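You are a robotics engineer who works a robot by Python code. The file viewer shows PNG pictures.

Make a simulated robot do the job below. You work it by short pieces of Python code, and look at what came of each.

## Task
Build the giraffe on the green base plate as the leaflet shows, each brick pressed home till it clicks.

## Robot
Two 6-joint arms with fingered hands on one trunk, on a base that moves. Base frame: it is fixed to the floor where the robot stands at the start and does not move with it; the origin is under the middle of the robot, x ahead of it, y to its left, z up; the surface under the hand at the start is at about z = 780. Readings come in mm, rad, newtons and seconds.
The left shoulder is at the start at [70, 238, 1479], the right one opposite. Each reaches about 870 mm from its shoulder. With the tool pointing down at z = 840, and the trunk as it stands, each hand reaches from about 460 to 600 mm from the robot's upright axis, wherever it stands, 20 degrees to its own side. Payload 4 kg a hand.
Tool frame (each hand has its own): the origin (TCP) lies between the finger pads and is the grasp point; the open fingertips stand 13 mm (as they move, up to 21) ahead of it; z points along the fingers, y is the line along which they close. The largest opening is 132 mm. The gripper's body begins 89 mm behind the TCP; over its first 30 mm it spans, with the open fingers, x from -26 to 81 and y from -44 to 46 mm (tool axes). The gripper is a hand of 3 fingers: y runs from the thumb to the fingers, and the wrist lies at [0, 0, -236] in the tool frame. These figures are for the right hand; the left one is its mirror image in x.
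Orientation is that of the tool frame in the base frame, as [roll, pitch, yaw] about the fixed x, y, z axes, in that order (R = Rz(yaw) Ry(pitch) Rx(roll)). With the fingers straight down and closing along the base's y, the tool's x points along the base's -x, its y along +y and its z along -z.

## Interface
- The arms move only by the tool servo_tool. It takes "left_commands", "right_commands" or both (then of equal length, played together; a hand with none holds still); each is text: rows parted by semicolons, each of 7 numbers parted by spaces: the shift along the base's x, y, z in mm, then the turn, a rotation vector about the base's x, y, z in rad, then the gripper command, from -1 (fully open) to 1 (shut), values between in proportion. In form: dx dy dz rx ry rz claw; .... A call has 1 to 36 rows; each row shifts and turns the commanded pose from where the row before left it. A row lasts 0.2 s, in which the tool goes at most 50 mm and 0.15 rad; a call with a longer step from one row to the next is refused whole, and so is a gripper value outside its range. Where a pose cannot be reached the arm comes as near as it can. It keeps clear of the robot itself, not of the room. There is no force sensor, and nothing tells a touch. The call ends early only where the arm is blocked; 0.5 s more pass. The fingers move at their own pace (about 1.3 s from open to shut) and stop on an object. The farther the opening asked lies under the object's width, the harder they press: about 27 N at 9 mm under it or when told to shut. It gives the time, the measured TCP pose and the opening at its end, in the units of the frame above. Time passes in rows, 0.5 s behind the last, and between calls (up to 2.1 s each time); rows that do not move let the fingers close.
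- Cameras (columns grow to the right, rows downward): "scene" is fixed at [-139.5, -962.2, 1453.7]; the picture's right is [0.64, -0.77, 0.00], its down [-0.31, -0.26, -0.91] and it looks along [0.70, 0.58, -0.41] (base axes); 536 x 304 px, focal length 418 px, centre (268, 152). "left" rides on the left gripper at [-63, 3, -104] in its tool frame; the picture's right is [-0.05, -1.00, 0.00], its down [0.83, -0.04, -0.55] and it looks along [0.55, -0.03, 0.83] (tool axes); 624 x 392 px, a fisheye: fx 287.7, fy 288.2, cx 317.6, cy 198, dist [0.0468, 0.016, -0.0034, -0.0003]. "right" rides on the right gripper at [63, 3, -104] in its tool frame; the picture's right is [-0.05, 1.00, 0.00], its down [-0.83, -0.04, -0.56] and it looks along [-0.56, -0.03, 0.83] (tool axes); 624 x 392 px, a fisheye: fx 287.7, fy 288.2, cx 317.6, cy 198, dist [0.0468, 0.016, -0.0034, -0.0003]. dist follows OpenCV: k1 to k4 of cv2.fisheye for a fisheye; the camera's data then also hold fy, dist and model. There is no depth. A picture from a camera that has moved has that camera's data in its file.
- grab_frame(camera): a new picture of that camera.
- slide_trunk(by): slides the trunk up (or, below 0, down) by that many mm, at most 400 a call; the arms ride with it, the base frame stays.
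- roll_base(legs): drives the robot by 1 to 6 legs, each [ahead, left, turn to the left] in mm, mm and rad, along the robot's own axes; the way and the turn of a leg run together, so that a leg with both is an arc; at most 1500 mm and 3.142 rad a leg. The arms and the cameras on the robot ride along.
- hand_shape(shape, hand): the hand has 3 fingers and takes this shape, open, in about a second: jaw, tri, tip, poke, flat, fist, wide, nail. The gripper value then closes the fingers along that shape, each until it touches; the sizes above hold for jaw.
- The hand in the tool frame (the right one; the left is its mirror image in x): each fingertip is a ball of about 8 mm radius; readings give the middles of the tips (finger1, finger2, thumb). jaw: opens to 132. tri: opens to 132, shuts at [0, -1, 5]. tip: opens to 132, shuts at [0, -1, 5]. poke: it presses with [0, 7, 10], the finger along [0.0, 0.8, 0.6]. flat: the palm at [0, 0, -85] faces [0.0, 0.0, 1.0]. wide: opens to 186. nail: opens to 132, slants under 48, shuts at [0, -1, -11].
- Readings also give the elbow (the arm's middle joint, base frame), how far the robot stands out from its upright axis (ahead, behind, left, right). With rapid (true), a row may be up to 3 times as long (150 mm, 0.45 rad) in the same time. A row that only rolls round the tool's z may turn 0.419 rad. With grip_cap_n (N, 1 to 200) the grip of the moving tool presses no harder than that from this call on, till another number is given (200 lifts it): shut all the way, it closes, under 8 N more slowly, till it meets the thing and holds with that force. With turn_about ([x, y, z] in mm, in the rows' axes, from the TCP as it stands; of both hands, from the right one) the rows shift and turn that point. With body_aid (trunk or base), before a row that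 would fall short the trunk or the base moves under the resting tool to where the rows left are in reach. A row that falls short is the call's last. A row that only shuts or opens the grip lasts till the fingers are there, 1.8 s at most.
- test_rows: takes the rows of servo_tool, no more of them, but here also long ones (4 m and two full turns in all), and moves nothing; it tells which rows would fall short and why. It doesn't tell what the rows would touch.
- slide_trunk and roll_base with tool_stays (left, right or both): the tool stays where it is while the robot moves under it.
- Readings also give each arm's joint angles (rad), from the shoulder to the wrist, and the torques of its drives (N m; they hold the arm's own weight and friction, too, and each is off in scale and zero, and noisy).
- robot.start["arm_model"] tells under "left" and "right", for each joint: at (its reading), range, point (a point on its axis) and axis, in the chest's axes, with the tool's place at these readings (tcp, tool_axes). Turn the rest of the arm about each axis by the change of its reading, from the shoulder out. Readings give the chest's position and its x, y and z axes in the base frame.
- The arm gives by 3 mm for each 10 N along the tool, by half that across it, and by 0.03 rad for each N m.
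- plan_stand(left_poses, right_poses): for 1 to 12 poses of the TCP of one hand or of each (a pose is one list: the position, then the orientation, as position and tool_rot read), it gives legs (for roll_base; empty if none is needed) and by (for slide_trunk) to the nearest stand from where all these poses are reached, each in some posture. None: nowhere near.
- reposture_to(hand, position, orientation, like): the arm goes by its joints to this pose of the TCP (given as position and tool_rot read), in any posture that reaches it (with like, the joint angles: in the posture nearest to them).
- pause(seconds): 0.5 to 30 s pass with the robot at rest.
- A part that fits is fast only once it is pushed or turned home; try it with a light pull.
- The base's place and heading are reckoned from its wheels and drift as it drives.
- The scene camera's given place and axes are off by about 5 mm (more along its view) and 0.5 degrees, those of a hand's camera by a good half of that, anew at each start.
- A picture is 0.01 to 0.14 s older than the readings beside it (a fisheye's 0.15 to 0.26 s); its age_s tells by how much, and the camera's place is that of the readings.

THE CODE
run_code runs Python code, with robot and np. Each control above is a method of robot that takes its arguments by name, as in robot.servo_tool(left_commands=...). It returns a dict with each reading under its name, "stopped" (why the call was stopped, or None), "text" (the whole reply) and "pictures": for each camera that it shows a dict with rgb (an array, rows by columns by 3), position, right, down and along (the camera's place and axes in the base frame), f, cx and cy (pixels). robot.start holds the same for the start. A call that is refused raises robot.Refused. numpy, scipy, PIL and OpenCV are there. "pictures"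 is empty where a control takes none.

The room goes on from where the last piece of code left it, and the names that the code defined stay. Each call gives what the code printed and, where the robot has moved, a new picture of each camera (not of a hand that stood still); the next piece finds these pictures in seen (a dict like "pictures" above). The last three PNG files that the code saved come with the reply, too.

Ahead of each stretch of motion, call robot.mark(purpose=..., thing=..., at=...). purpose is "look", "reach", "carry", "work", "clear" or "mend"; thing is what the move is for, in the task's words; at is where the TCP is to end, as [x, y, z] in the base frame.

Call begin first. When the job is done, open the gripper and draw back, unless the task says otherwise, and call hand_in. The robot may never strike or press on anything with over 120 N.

Request:
begin()

```text
The code runs in /workdir/runs/start0.
time: 0.0
left_position: [563.2, 190.9, 1069.8]
left_tool_rot: [-3.141, -0.002, -3.142]
left_opening: 131.8
left_shape: jaw
left_fingertips: [[-12.5, 74.4, 5.5], [11.9, 73.1, 4.6], [0.5, -75.3, 3.0]]
left_joint angles: [0.529, -0.119, 0.0, 1.415, -0.11, -1.944, 1.592]
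left_joint torques: [14.5, -0.03, 0.14, 7.49, 0.13, -0.1, -0.03]
left_elbow: [256.9, 200.0, 1219.3]
right_position: [399.0, -206.2, 1029.2]
right_tool_rot: [3.142, -0.002, 3.14]
right_opening: 131.8
right_shape: jaw
right_fingertips: [[12.3, 73.4, 4.9], [-12.6, 74.4, 5.1], [0.3, -74.6, 4.0]]
right_joint angles: [-0.009, -0.145, 0.0, 2.018, -0.161, -2.002, -1.641]
right_joint torques: [7.03, -1.68, 0.16, 6.1, 0.01, -0.03, 0.06]
right_elbow: [95.8, -193.0, 1162.2]
trunk travel left (down, up): [-925.0, 15.0]
robot x, y, heading: [0.2, -1.2, -0.002]
stands out: [651.0, 235.0, 299.0, 300.0]
chest position: [3.8, -0.4, 1478.1]
chest axes: [[1.0, 0.0, -0.0024], [0.0, 1.0, 0.0], [0.0024, 0.0, 1.0]]
at 0 s; pictures: scene, right, left
```

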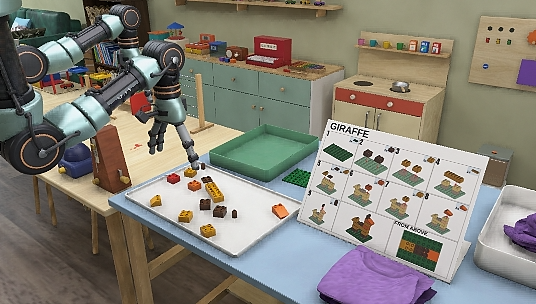

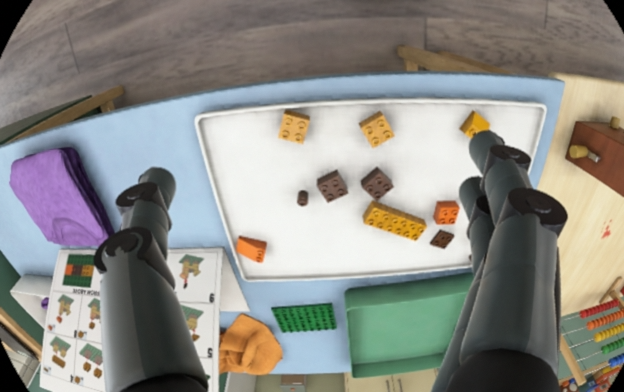

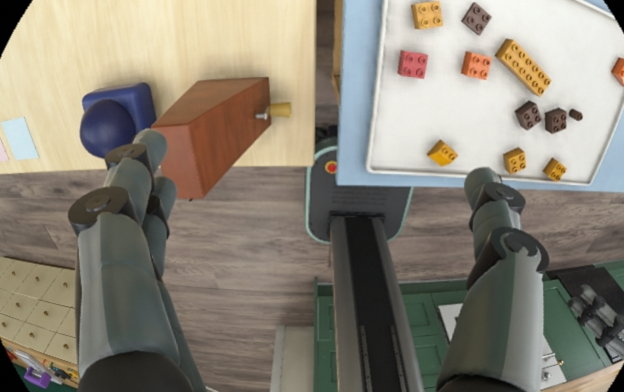

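```python
from PIL import Image
import cv2, os
print(os.getcwd())
print(robot.start.keys())
P=robot.start['pictures']
for k,p in P.items():
    print(k,{a:(b if a!='rgb' else b.shape) for a,b in p.items()})
def save(name,rgb,box=None,s=3):
    im=Image.fromarray(np.asarray(rgb,dtype=np.uint8))
    if box: im=im.crop(box)
    im=im.resize((int(im.width*s),int(im.height*s)),Image.BICUBIC)
    im.save(name)
save('a.png',P['scene']['rgb'],(290,110,500,290),7)
save('b.png',P['right']['rgb'],(180,80,570,392),4)
save('c.png',P['scene']['rgb'],(110,110,330,270),6)
print(robot.start['arm_model'])
```

```text
/workdir/runs/start0
dict_keys(['stopped', 'text', 'time', 'left_position', 'left_tool_rot', 'left_opening', 'left_shape', 'left_fingertips', 'left_joint angles', 'left_joint torques', 'left_elbow', 'right_position', 'right_tool_rot', 'right_opening', 'right_shape', 'right_fingertips', 'right_joint angles', 'right_joint torques', 'right_elbow', 'trunk travel left (down, up)', 'robot x, y, heading', 'stands out', 'chest position', 'chest axes', 'pictures', 'arm_model'])
scene {'position': array([-139.5, -962.2, 1453.7]), 'right': array([ 0.6395, -0.7688,  0.    ]), 'down': array([-0.3139, -0.2611, -0.9128]), 'along': array([ 0.7018,  0.5838, -0.4084]), 'f': 417.6, 'cx': 268.0, 'cy': 152.0, 'age_s': 0.094, 'rgb': (304, 536, 3)}
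right {'position': array([ 335.4, -203.4, 1133.6]), 'right': array([ 5.130e-02,  9.986e-01, -1.000e-04]), 'down': array([ 0.831 , -0.0426,  0.5548]), 'along': array([ 0.554 , -0.0285, -0.832 ]), 'f': 287.7, 'cx': 317.6, 'cy': 198.0, 'fy': 288.2, 'dist': array([ 0.0468,  0.016 , -0.0034, -0.0003]), 'model': 'fisheye', 'age_s': 0.186, 'rgb': (392, 624, 3)}
left {'position': array([ 626.9,  195.5, 1174.1]), 'right': array([ 5.140e-02, -9.987e-01, -8.000e-04]), 'down': array([-0.8295, -0.0431,  0.5568]), 'along': array([-0.5561, -0.0279, -0.8306]), 'f': 287.7, 'cx': 317.6, 'cy': 198.0, 'fy': 288.2, 'dist': array([ 0.0468,  0.016 , -0.0034, -0.0003]), 'model': 'fisheye', 'age_s': 0.221, 'rgb': (392, 624, 3)}
{'left': {'at': [0.52953, -0.11868, 0.0, 1.41546, -0.10978, -1.94482, 1.59087], 'range': [[-1.15192, 2.96706], [-0.40143, 2.56563], [0.0, 0.0], [0.03491, 2.51327], [-2.86234, 2.86234], [-2.00713, 2.00713], [-3.00197, 3.00197]], 'point': [[66.5, 167.9, 0.6], [66.5, 237.7, 0.6], [114.9, 226.3, -81.7], [253.7, 199.7, -258.6], [358.4, 194.4, -249.0], [557.8, 190.5, -169.9], [558.0, 190.5, -224.9]], 'axis': [[0.0, -1.0, 0.0], [0.8619, 0.0, 0.5071], [0.0, 0.0, 0.0], [-0.06, -0.993, 0.102], [-0.9294, 0.0183, -0.3687], [-0.0197, -0.9998, 0.0001], [-0.0036, 0.0002, 1.0]], 'slides': [False, False, False, False, False, False, False], 'tcp': [558.6, 190.4, -406.2], 'tool_axes': [[-1.0, -0.0004, -0.0036], [-0.0004, 1.0, -0.0002], [0.0036, -0.0002, -1.0]]}, 'right': {'at': [-0.00942, -0.14556, 0.0, 2.0176, -0.16022, -2.00172, -1.63974], 'range': [[-1.15192, 2.96706], [-0.40143, 2.56563], [0.0, 0.0], [0.03491, 2.51327], [-2.86234, 2.86234], [-2.00713, 2.00713], [-3.00197, 3.00197]], 'point': [[66.5, -167.9, 0.6], [66.5, -237.7, 0.6], [65.8, -223.7, -94.5], [94.2, -191.2, -316.8], [198.3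, -193.6, -301.0], [392.4, -207.0, -210.7], [392.6, -207.0, -265.7]], 'axis': [[0.0, -1.0, 0.0], [-1.0, 0.0, 0.0071], [0.0, 0.0, 0.0], [-0.001, -0.9894, -0.145], [0.9048, -0.0627, 0.4211], [-0.069, -0.9976, -0.0003], [0.0037, 0.0, -1.0]], 'slides': [False, False, False, False, False, False, False], 'tcp': [393.2, -207.0, -447.1], 'tool_axes': [[-1.0, 0.0, -0.0037], [0.0, 1.0, 0.0], [0.0037, 0.0, -1.0]]}}
at 0 s; pictures: a.png, b.png, c.png
```

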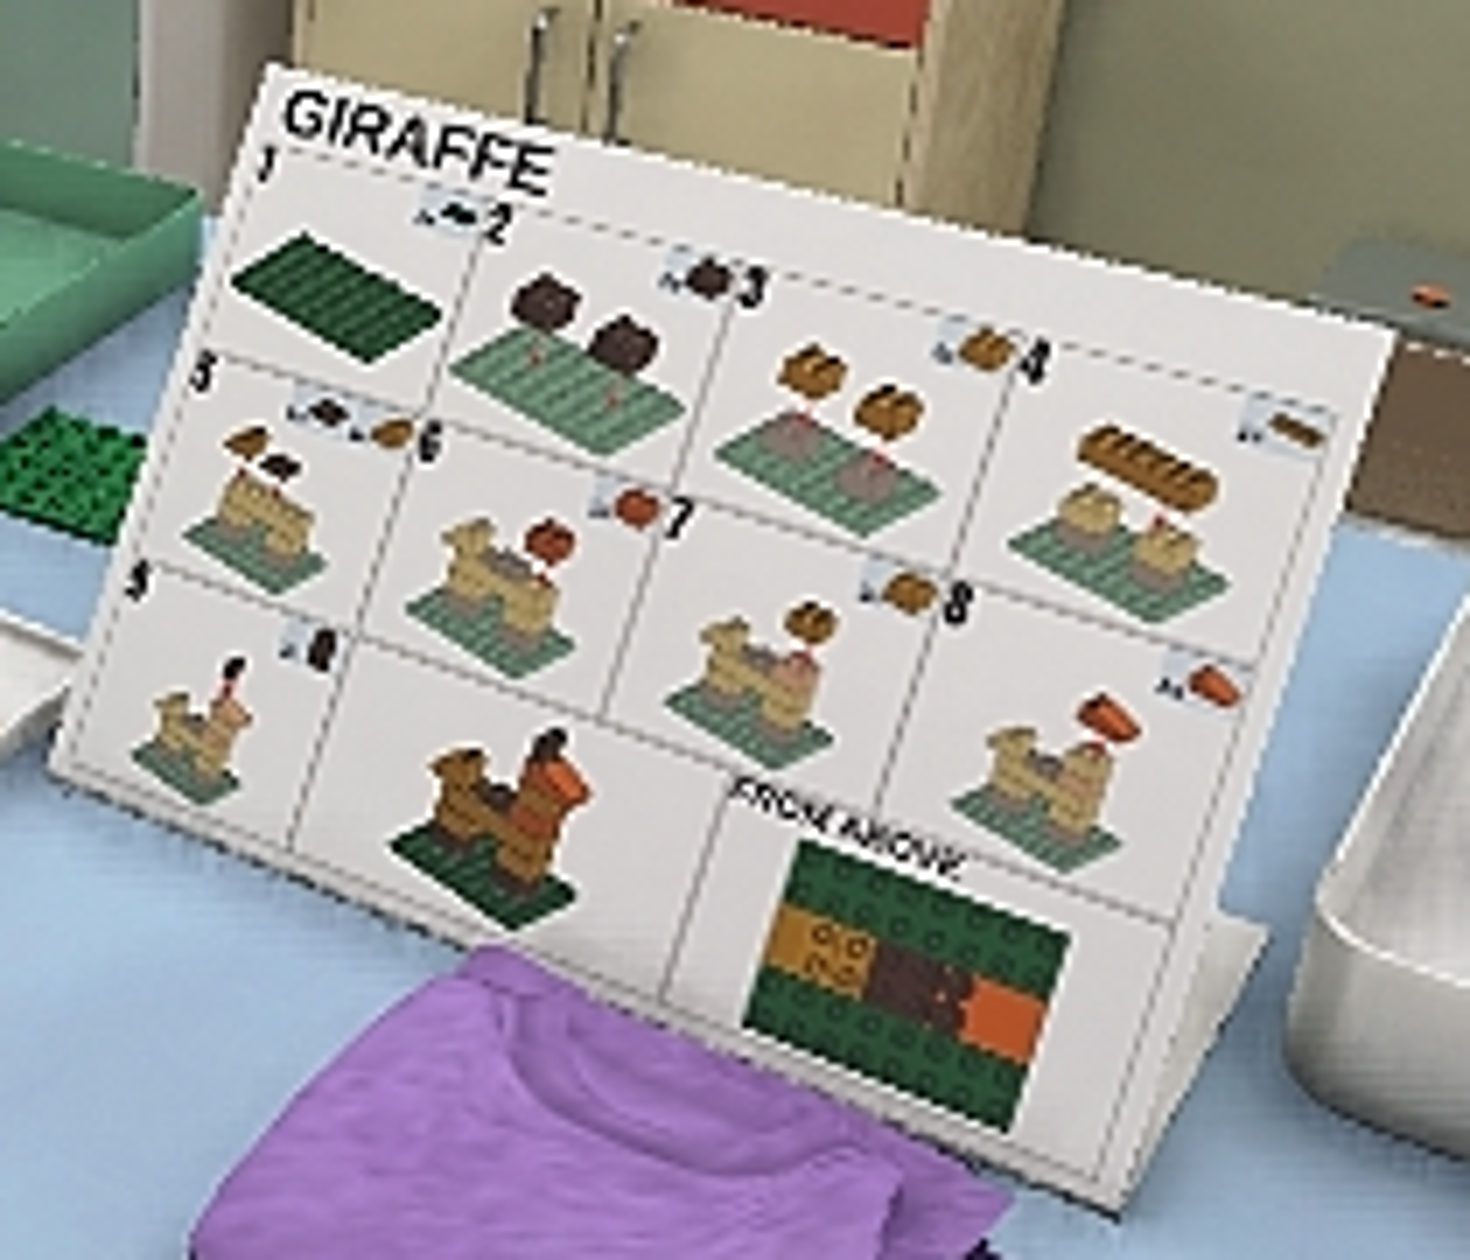

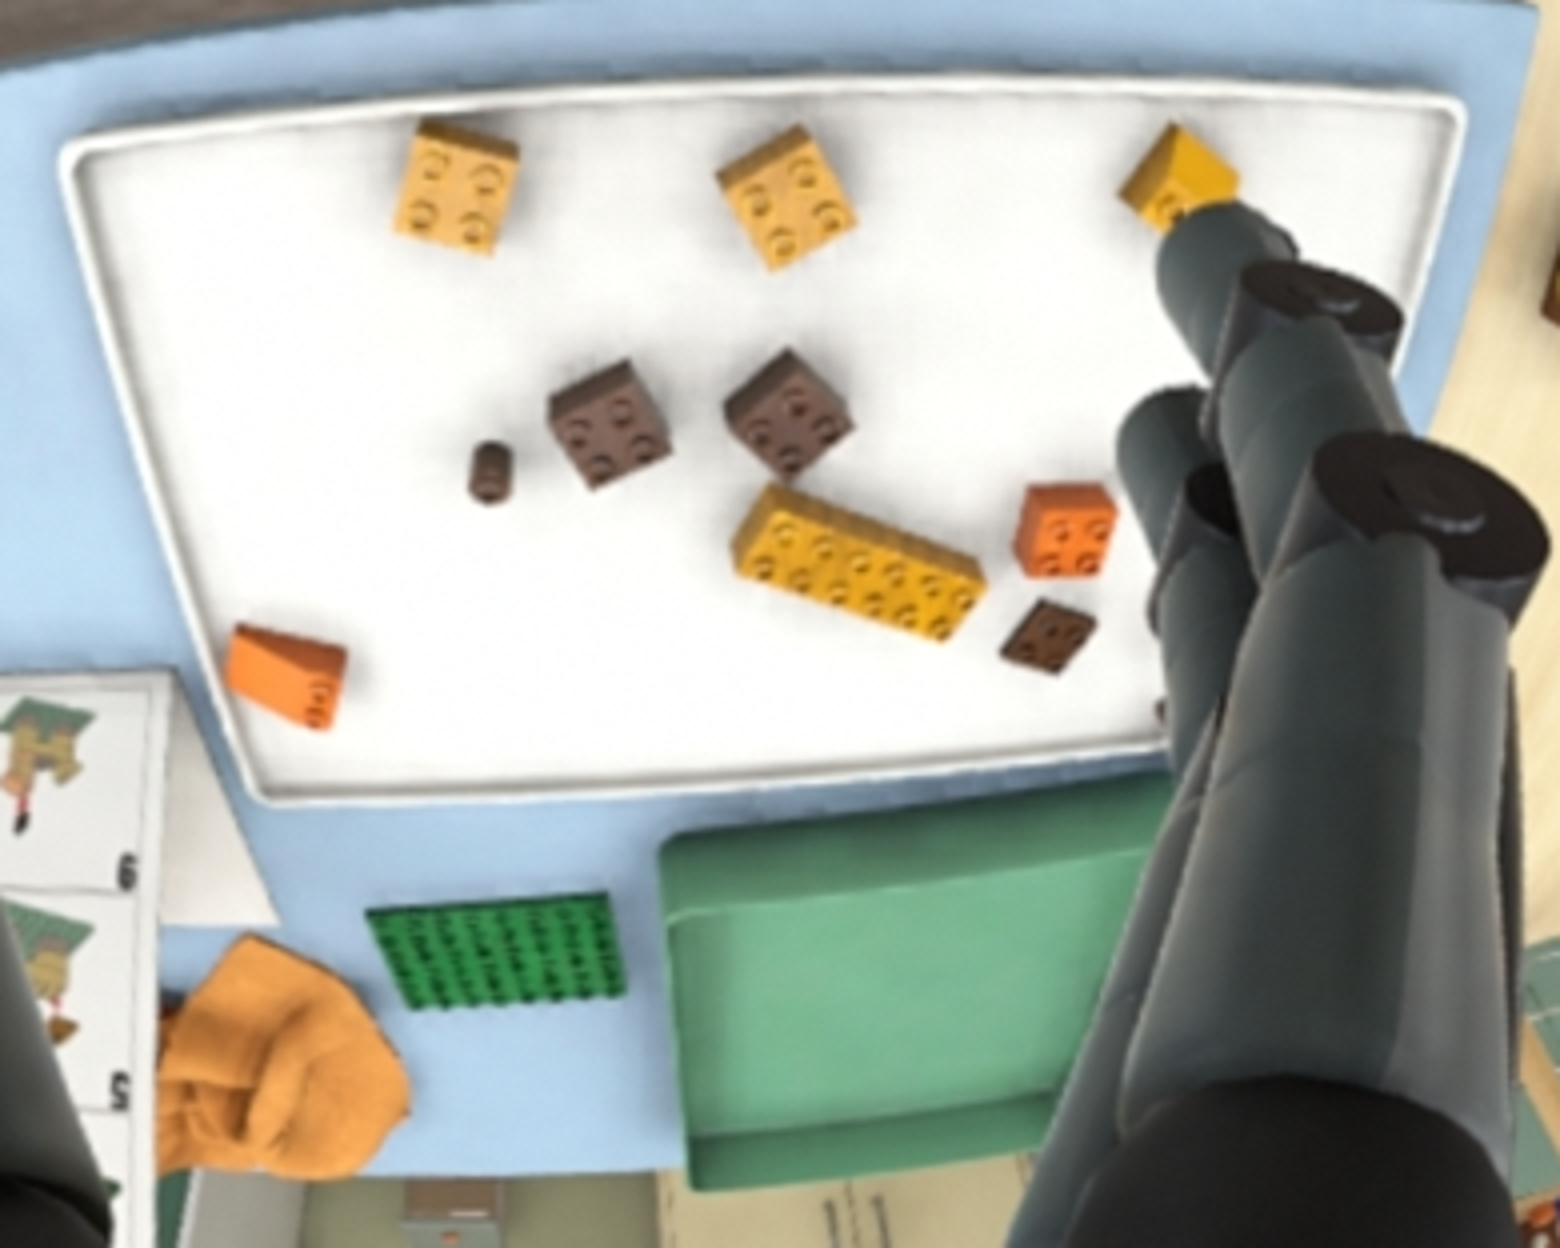

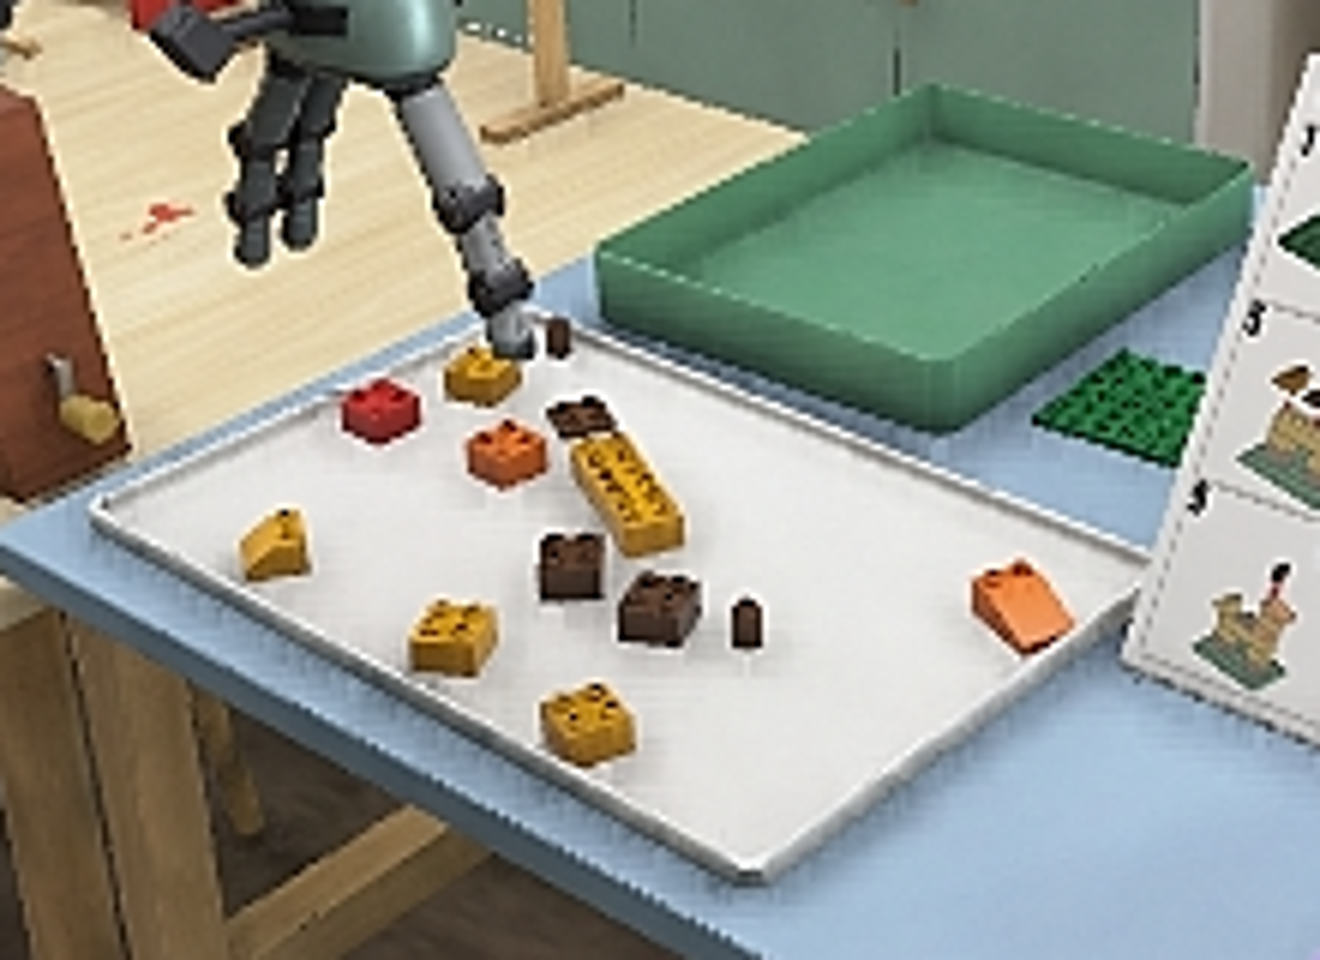

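```python
r=robot.grab_frame(camera='scene')
print(r.keys(), r['text'])
def grab(cam,n=1):
    acc=None
    for i in range(n):
        p=robot.grab_frame(camera=cam)['pictures'][cam]
        a=np.asarray(p['rgb'],dtype=np.float32)
        acc=a if acc is None else acc+a
    p=dict(p); p['rgb']=acc/n
    return p
S0=grab('scene',10); R0=grab('right',6); L0=grab('left',6)
print(S0['position'],R0['position'])
def rect(p,quad,W,H):
    M=cv2.getPerspectiveTransform(np.float32([[0,0],[W,0],[W,H],[0,H]]),np.float32(quad))
    return cv2.warpPerspective(p['rgb'],M,(W,H),flags=cv2.INTER_LANCZOS4|cv2.WARP_INVERSE_MAP).clip(0,255)
q=[(290+268/7-.5,110+62/7-.5),(290+1395/7-.5,110+330/7-.5),(290+1120/7-.5,110+1215/7-.5),(290+48/7-.5,110+770/7-.5)]
save('a.png',rect(S0,q,1680,1188),None,1)
save('b.png',L0['rgb'],(350,0,624,200),5)
save('c.png',R0['rgb'],(0,220,260,392),5)
```

```text
dict_keys(['stopped', 'text', 'taken', 'pictures']) taken
[-139.5 -962.2 1453.7] [ 335.4 -203.4 1133.6]
at 0 s; pictures: a.png, b.png, c.png
```

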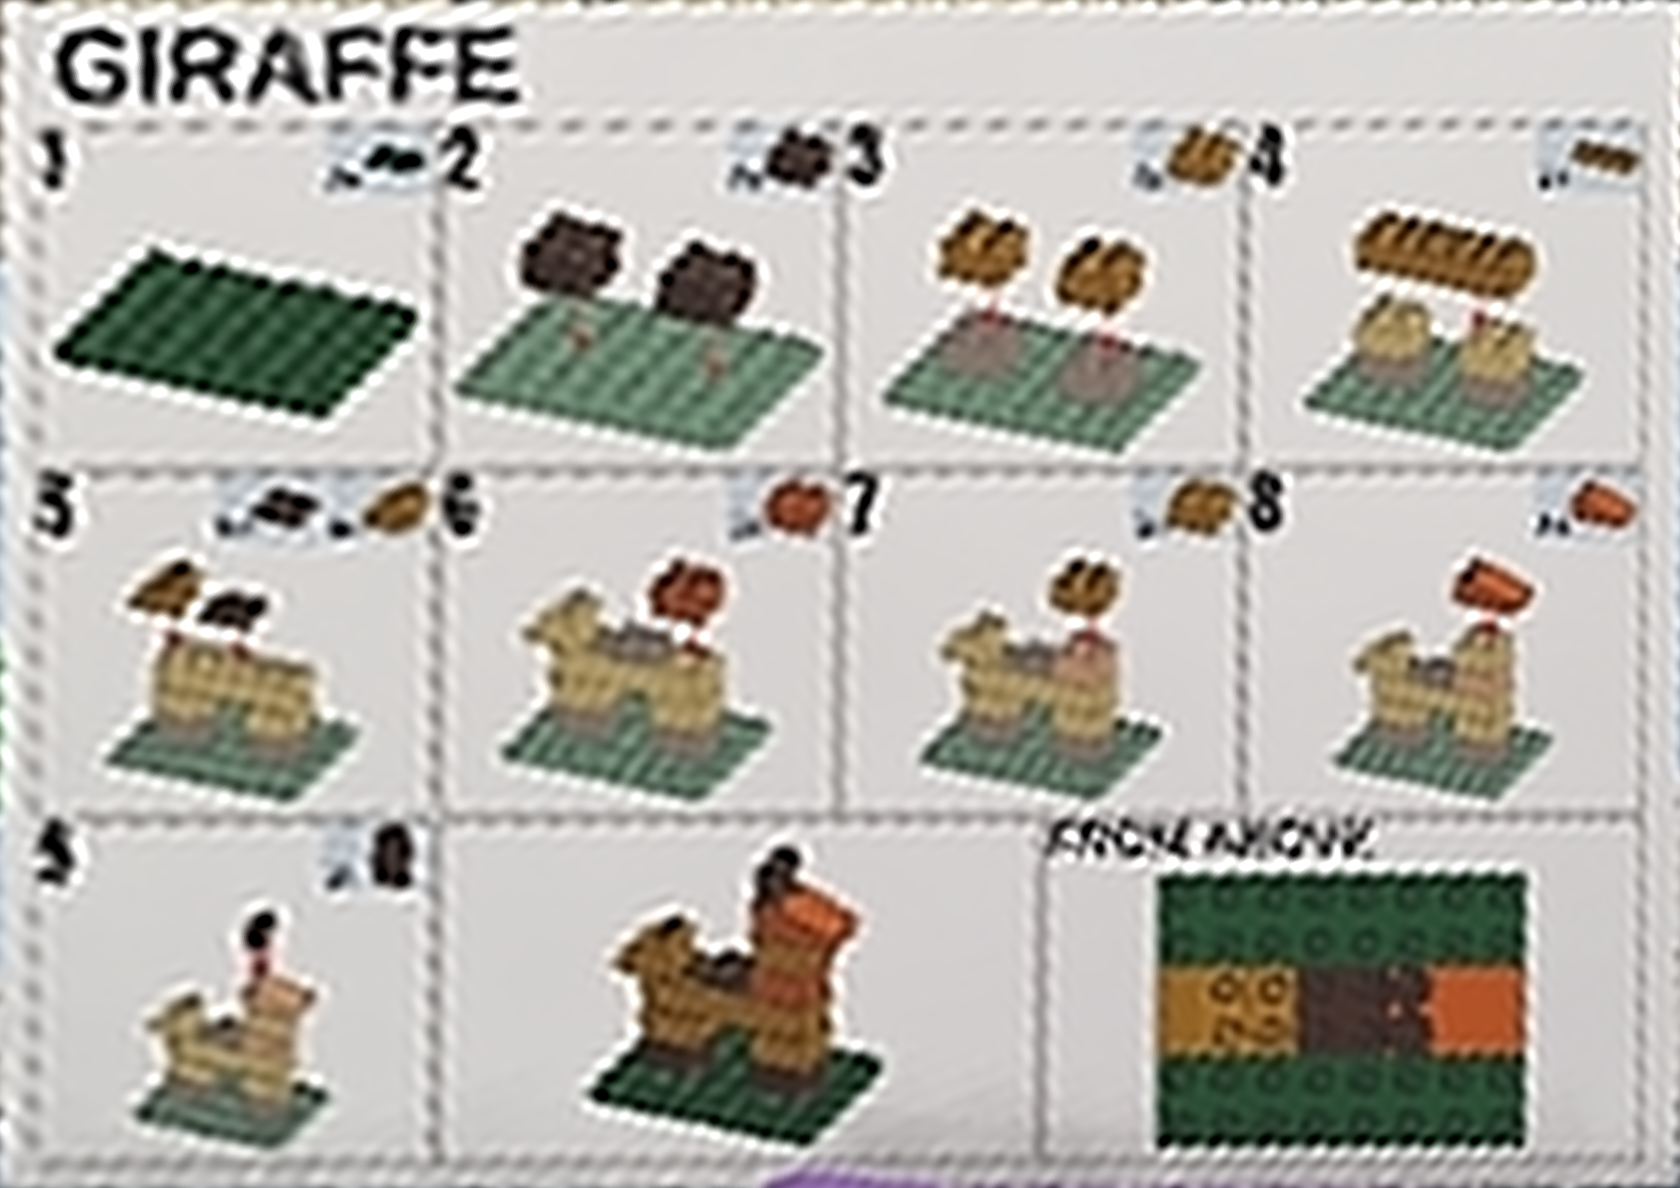

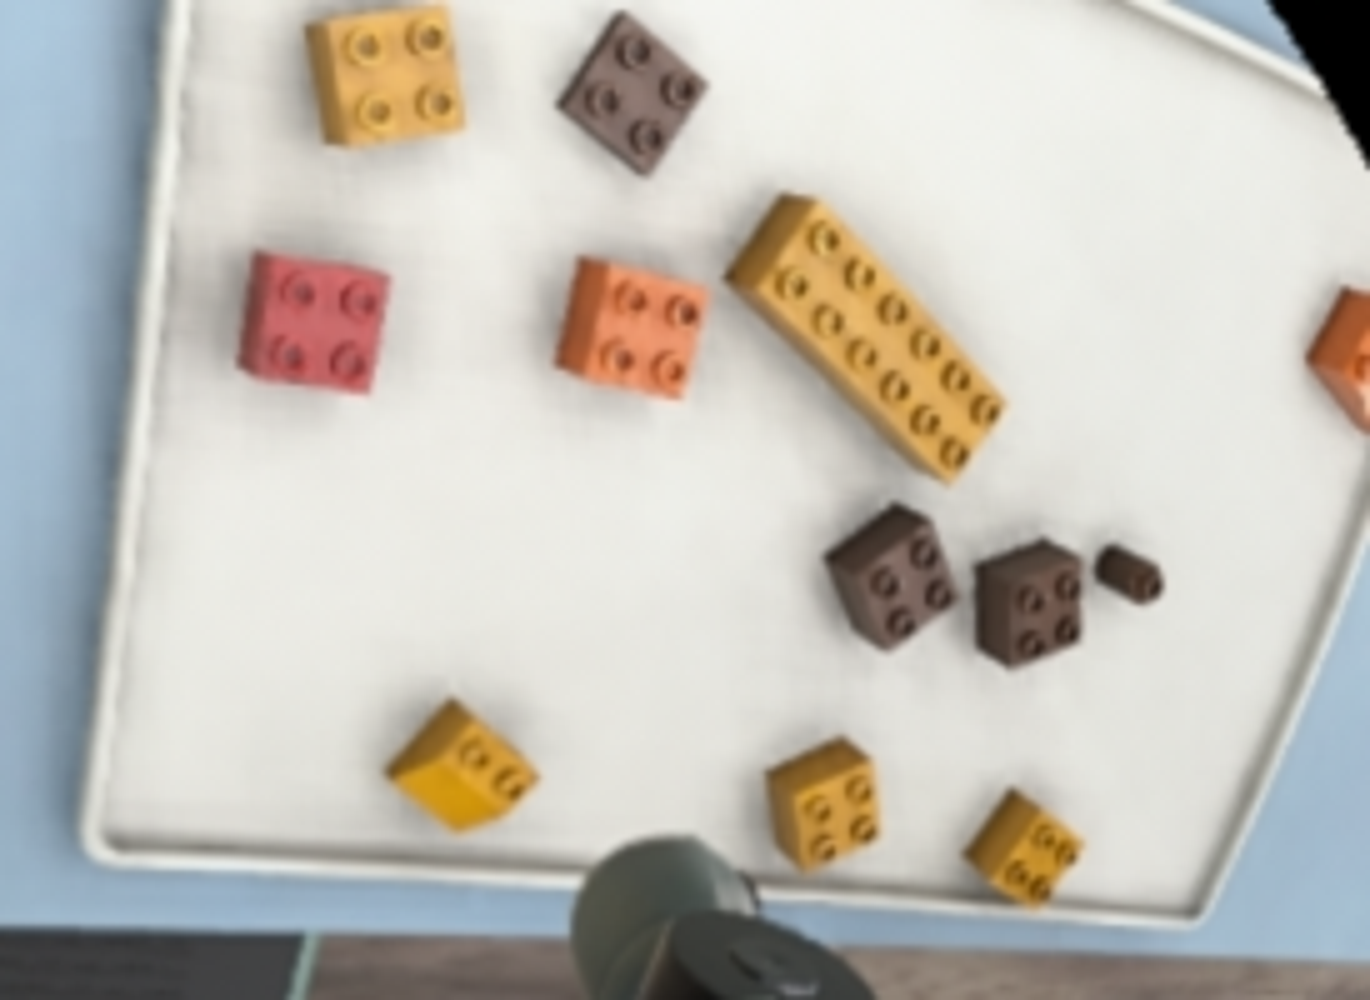

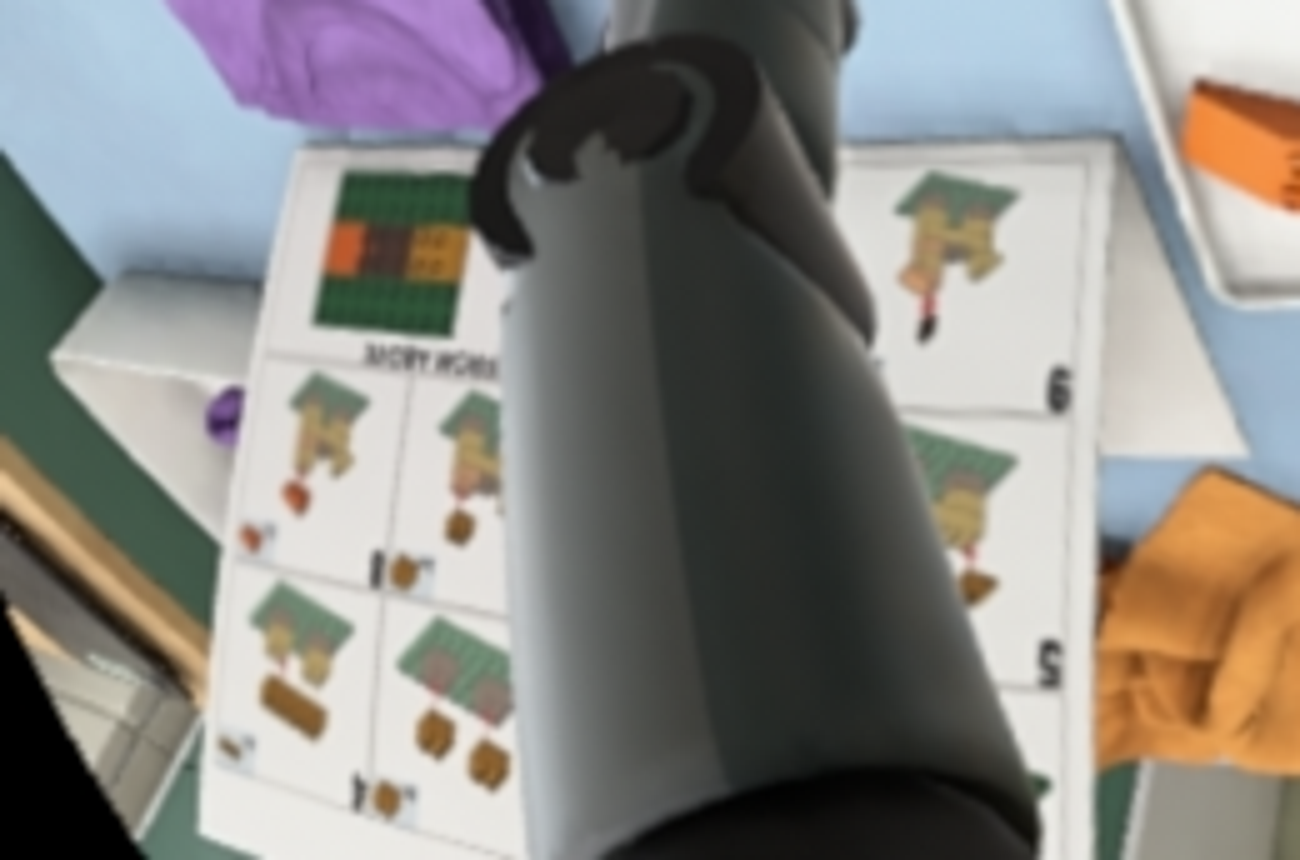

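```python
from scipy.spatial.transform import Rotation as Rot
from scipy.optimize import least_squares
import pickle
def axes(p):
    M=np.array([p['right'],p['down'],p['along']],float)
    U,_,Vt=np.linalg.svd(M); return U@Vt
def proj(p,X):
    X=np.asarray(X,float); c=(X-p['position'])@axes(p).T
    if 'dist' in p:
        r=np.hypot(c[...,0],c[...,1]); th=np.arctan2(r,c[...,2]); k=p['dist']
        td=th*(1+k[0]*th**2+k[1]*th**4+k[2]*th**6+k[3]*th**8)
        s=td/np.maximum(r,1e-9)
        return np.stack([p['f']*c[...,0]*s+p['cx'],p['fy']*c[...,1]*s+p['cy']],-1)
    return np.stack([p['f']*c[...,0]/c[...,2]+p['cx'],p['f']*c[...,1]/c[...,2]+p['cy']],-1)
def ray(p,uv):
    uv=np.asarray(uv,float)
    x=(uv[...,0]-p['cx'])/p['f']; y=(uv[...,1]-p['cy'])/p.get('fy',p['f'])
    if 'dist' in p:
        td=np.hypot(x,y); th=td.copy(); k=p['dist']
        for i in range(20): th=td/(1+k[0]*th**2+k[1]*th**4+k[2]*th**6+k[3]*th**8)
        s=np.sin(th)/np.maximum(td,1e-9); d=np.stack([x*s,y*s,np.cos(th)],-1)
    else:
        d=np.stack([x,y,np.ones_like(x)],-1); d/=np.linalg.norm(d,axis=-1,keepdims=True)
    return d@axes(p)
def onz(p,uv,z):
    d=ray(p,uv); t=(z-p['position'][2])/d[...,2]
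    return p['position']+d*np.asarray(t)[...,None]
def tri(obs):
    A=np.zeros((3,3)); b=np.zeros(3)
    for p,uv in obs:
        d=ray(p,uv); M=np.eye(3)-np.outer(d,d); A+=M; b+=M@p['position']
    X=np.linalg.solve(A,b)
    return X,[np.round(proj(p,X)-uv,1) for p,uv in obs]
def ortho(p,x0,x1,y0,y1,z,s=3,grid=0):
    # picture: up = +x, left = +y
    xs=np.arange(x1,x0,-1/s); ys=np.arange(y1,y0,-1/s)
    Y,X=np.meshgrid(ys,xs); W=np.stack([X,Y,np.full_like(X,z)],-1)
    uv=proj(p,W).astype(np.float32)
    im=cv2.remap(np.asarray(p['rgb'],np.float32),uv[...,0],uv[...,1],cv2.INTER_CUBIC).clip(0,255).astype(np.uint8).copy()
    if grid:
        for x in np.arange(np.ceil(x0/grid)*grid,x1,grid):
            r=int((x1-x)*s); cv2.line(im,(0,r),(im.shape[1],r),(0,0,255),1); cv2.putText(im,str(int(x)),(2,r-2),0,0.5,(255,0,0),1)
        for y in np.arange(np.ceil(y0/grid)*grid,y1,grid):
            c=int((y1-y)*s); cv2.line(im,(c,0),(c,im.shape[0]),(0,0,255),1); cv2.putText(im,str(int(y)),(c+2,14),0,0.5,(255,0,0),1)
    return im
np.set_printoptions(suppress=True,precision=2,linewidth=160)
pr=lambda u,v:(180+u/4-.5,80+v/4-.5)
pl=lambda u,v:(350+u/5-.5,v/5-.5)
ps=lambda u,v:(110+u/6-.5,110+v/6-.5)
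for n,o in {'orange top':[(R0,pr(1070,545)),(L0,pl(648,333)),(S0,ps(507,440))],
 'brownA':[(R0,pr(796,427)),(L0,pl(910,588)),(S0,ps(572,548))],
 'yellow':[(R0,pr(792,210)),(L0,pl(840,818)),(S0,ps(453,622))],
 'tray corner':[(R0,pr(1460,100)),(L0,pl(90,860)),(S0,ps(90,510))],
 'tray corner2':[(R0,pr(65,150)),(L0,pl(1205,922)),(S0,ps(750,880))],
 'plate corner':[(R0,pr(610,893)),(S0,ps(1033,420))],
 'plate corner2':[(R0,pr(625,995)),(S0,ps(1122,352))],
 'leaflet tl':[(R0,(200/5,220+830/5)),(S0,q[1])],
 'leaflet bl':[(R0,(1115/5,220+140/5)),(S0,q[3])],
 'leaflet br':[(R0,(297/5,220+148/5)),(S0,q[2])],
 }.items(): print(n,*tri(o))
save('a.png',ortho(R0,250,850,-500,150,782,2,50),None,1)
save('b.png',ortho(S0,250,850,-500,150,782,2,50),None,1)
save('c.png',ortho(L0,250,850,-500,150,800,2,50),None,1)
```

```text
orange top [605.15 -21.05 810.68] [array([-0.9,  6.7]), array([ 2.5, -1.5]), array([-3.4,  2.8])]
brownA [ 548.44 -133.63  812.13] [array([-1.2,  8.6]), array([ 2.1, -0.5]), array([-3.8,  3.3])]
yellow [ 469.52 -138.98  812.6 ] [array([-1. ,  8.5]), array([ 2.2, -0.1]), array([-3.9,  2.8])]
tray corner [430.26 106.4  801.95] [array([-0.8,  8.2]), array([ 3.5, -0.7]), array([-4.5,  1.9])]
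tray corner2 [ 437.83 -365.98  799.38] [array([-1.8,  7.4]), array([-0.1,  0.4]), array([-3. ,  2.4])]
plate corner [ 841.92 -199.74  785.36] [array([-0.1,  5.4]), array([-1.4,  3. ])]
plate corner2 [ 939.12 -191.97  788.88] [array([0.2, 4.5]), array([-0.9,  2.8])]
leaflet tl [ 830.59 -799.69 1053.66] [array([-0.3,  3.7]), array([-0.4,  3.4])]
leaflet bl [ 669.82 -385.21  792.46] [array([-0.9,  6.1]), array([-2.1,  3.2])]
leaflet br [ 681.24 -804.07  794.66] [array([-0.7,  4.1]), array([-1.8,  3.8])]
at 0 s; pictures: a.png, b.png, c.png
```

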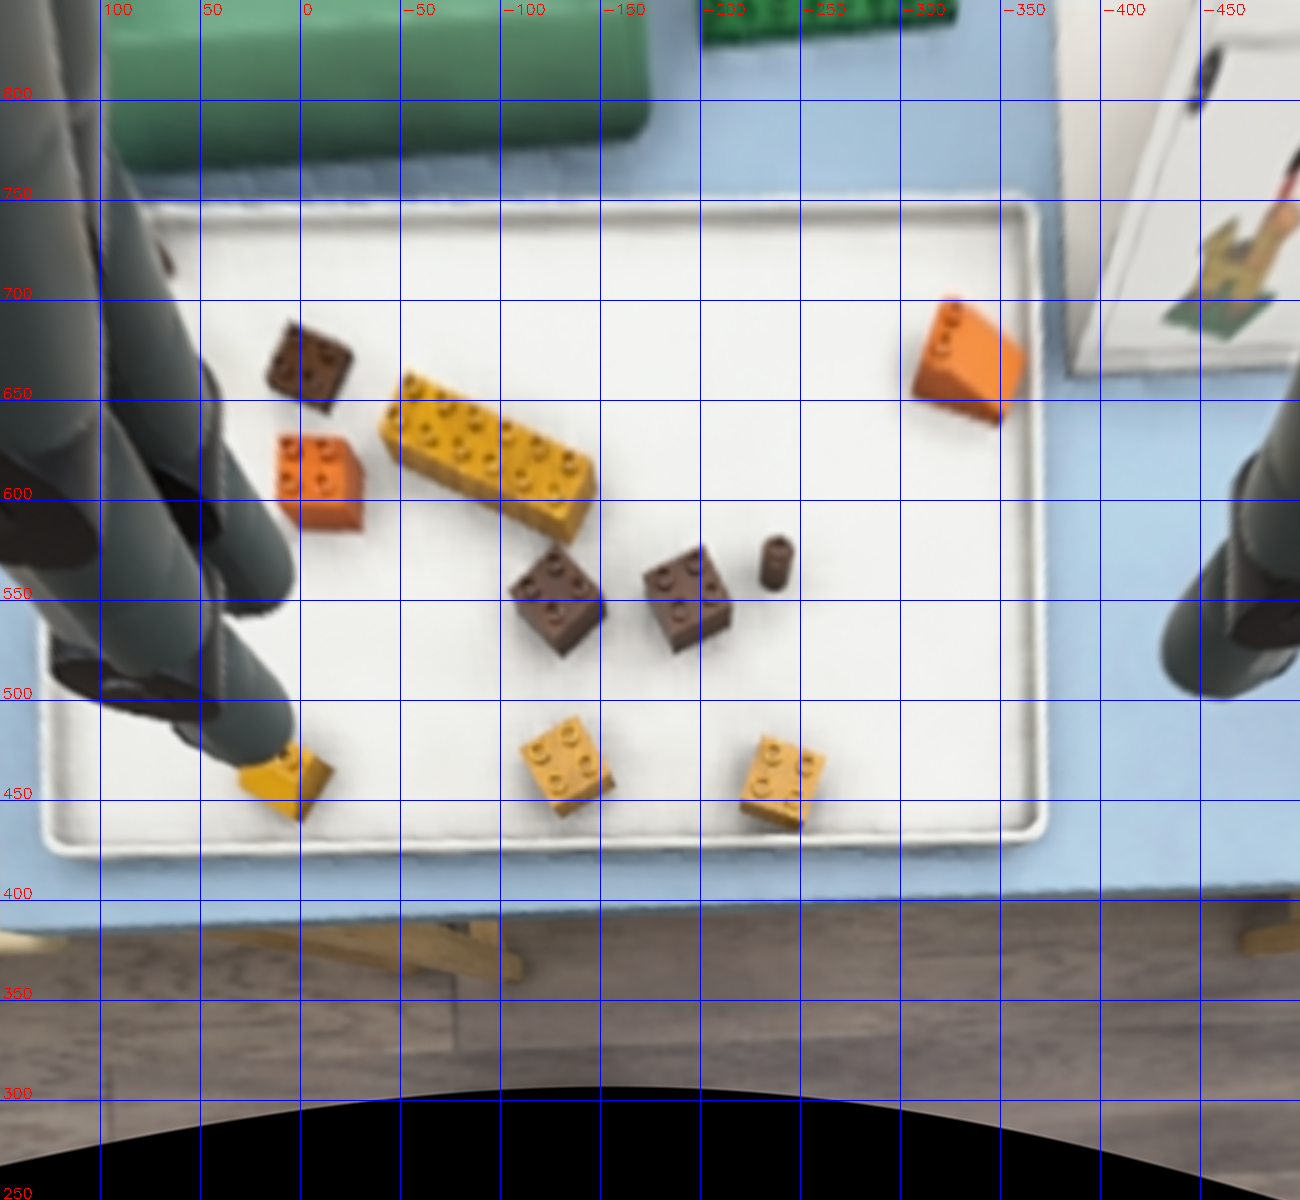

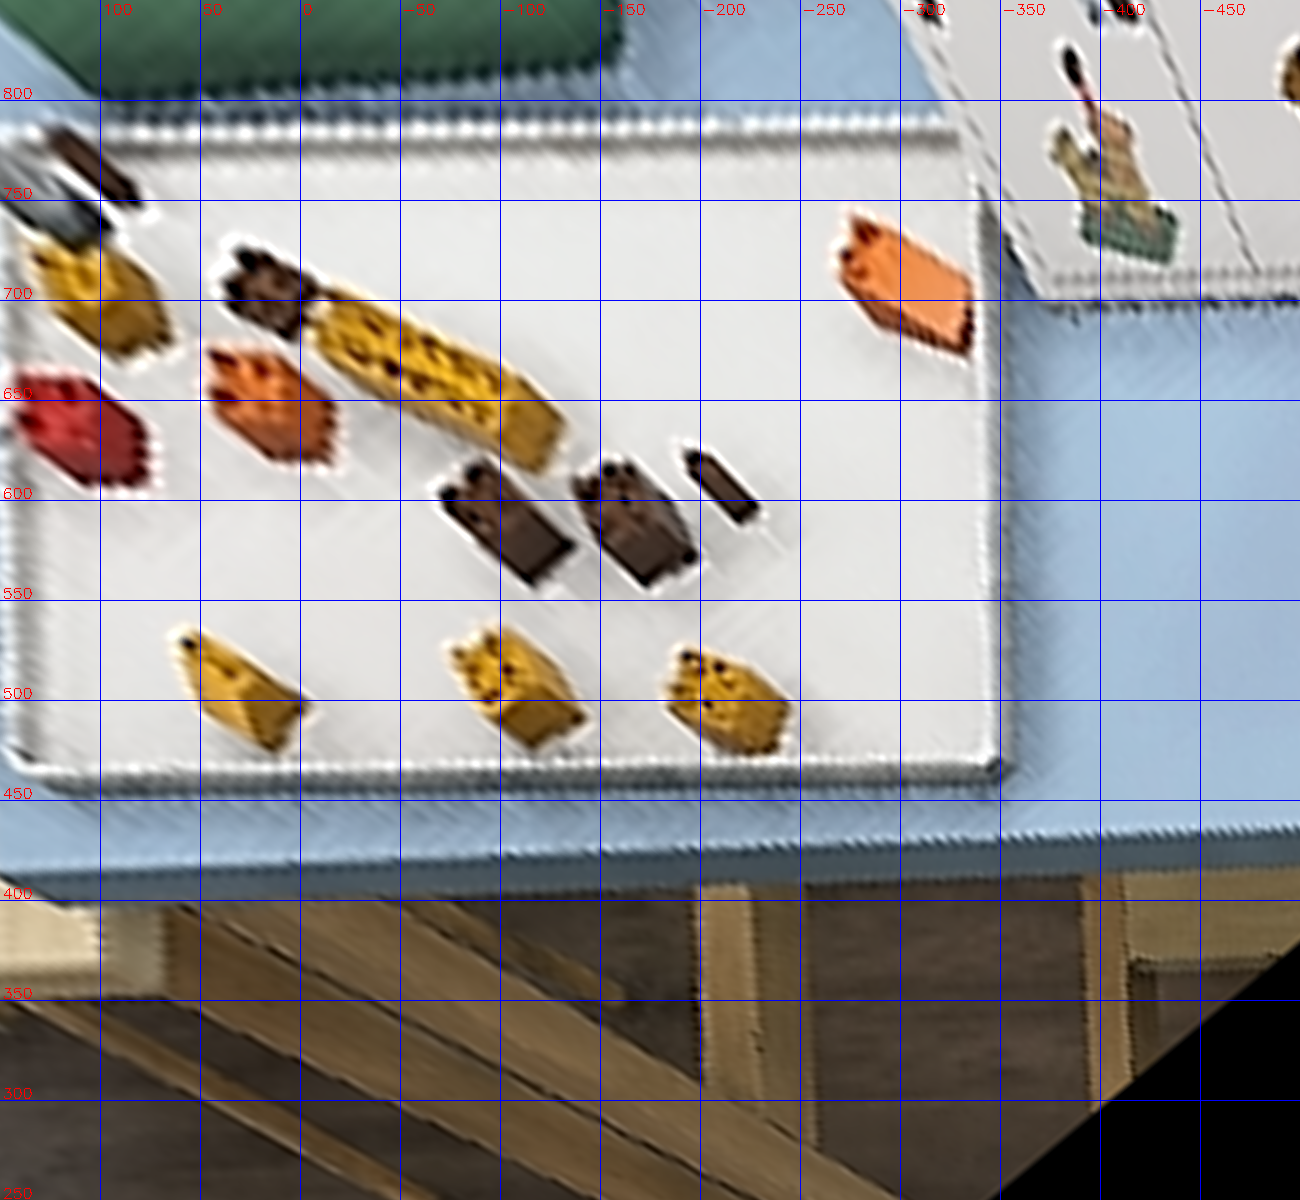

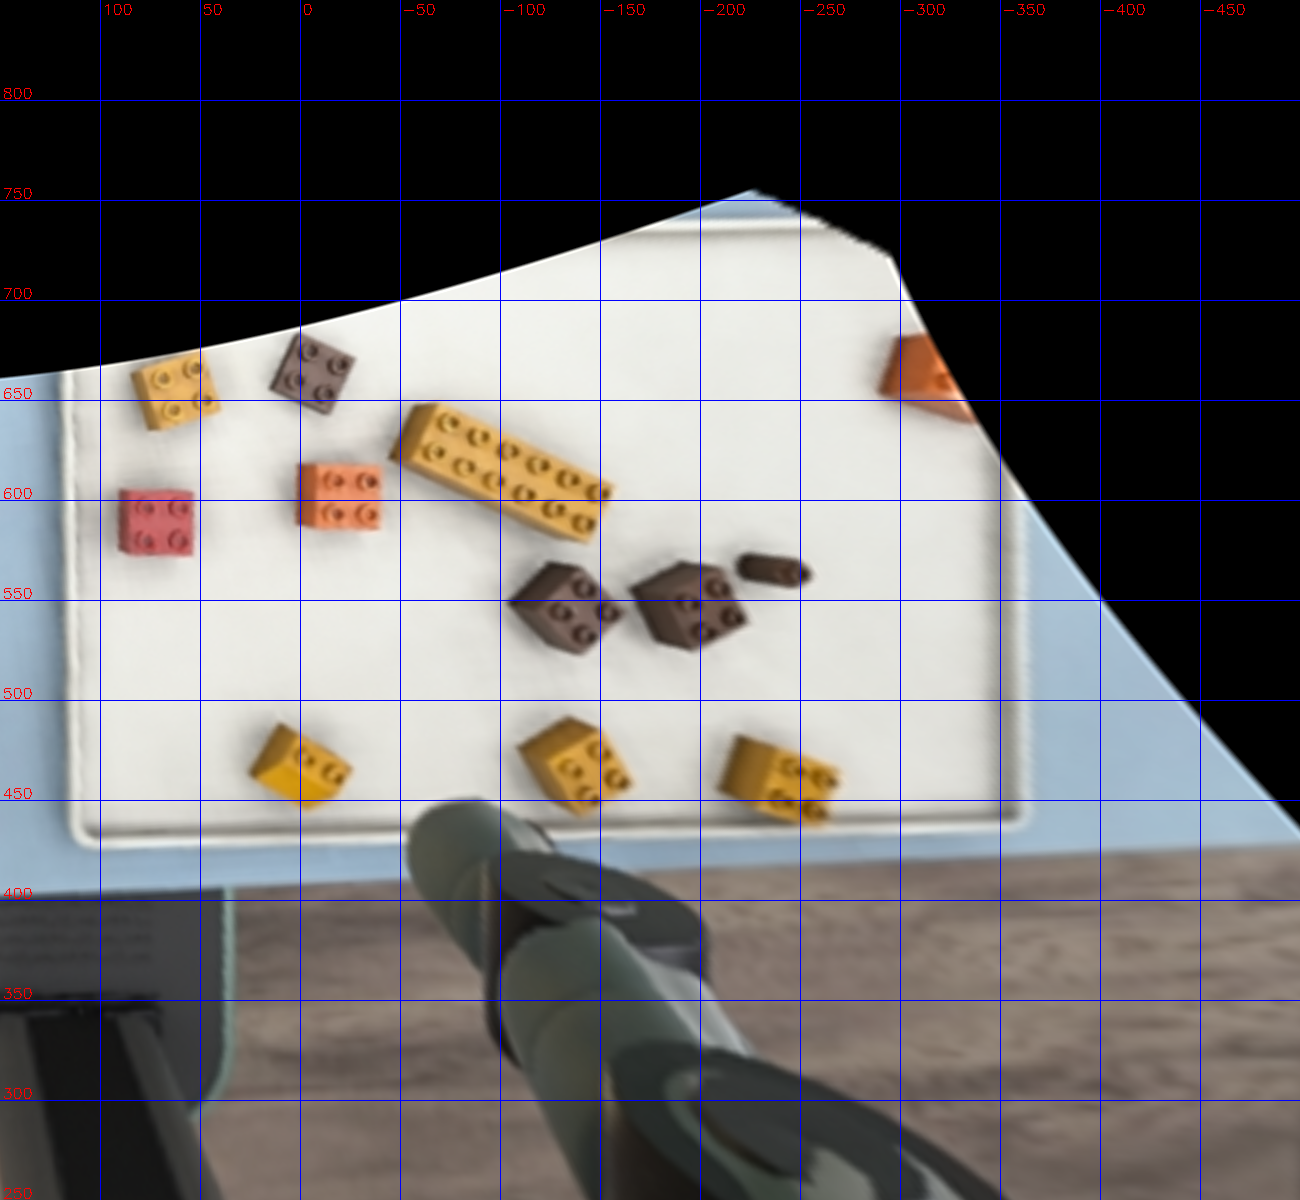

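```python
save('a.png',S0['rgb'],(0,150,330,304),5)
save('b.png',L0['rgb'],(200,0,520,392),4)
save('c.png',R0['rgb'],(0,0,624,200),2.6)
print(robot.start['text'])
```

```text
time: 0.0
left_position: [563.2, 190.9, 1069.8]
left_tool_rot: [-3.141, -0.002, -3.142]
left_opening: 131.8
left_shape: jaw
left_fingertips: [[-12.5, 74.4, 5.5], [11.9, 73.1, 4.6], [0.5, -75.3, 3.0]]
left_joint angles: [0.529, -0.119, 0.0, 1.415, -0.11, -1.944, 1.592]
left_joint torques: [14.5, -0.03, 0.14, 7.49, 0.13, -0.1, -0.03]
left_elbow: [256.9, 200.0, 1219.3]
right_position: [399.0, -206.2, 1029.2]
right_tool_rot: [3.142, -0.002, 3.14]
right_opening: 131.8
right_shape: jaw
right_fingertips: [[12.3, 73.4, 4.9], [-12.6, 74.4, 5.1], [0.3, -74.6, 4.0]]
right_joint angles: [-0.009, -0.145, 0.0, 2.018, -0.161, -2.002, -1.641]
right_joint torques: [7.03, -1.68, 0.16, 6.1, 0.01, -0.03, 0.06]
right_elbow: [95.8, -193.0, 1162.2]
trunk travel left (down, up): [-925.0, 15.0]
robot x, y, heading: [0.2, -1.2, -0.002]
stands out: [651.0, 235.0, 299.0, 300.0]
chest position: [3.8, -0.4, 1478.1]
chest axes: [[1.0, 0.0, -0.0024], [0.0, 1.0, 0.0], [0.0024, 0.0, 1.0]]
at 0 s; pictures: a.png, b.png, c.png
```

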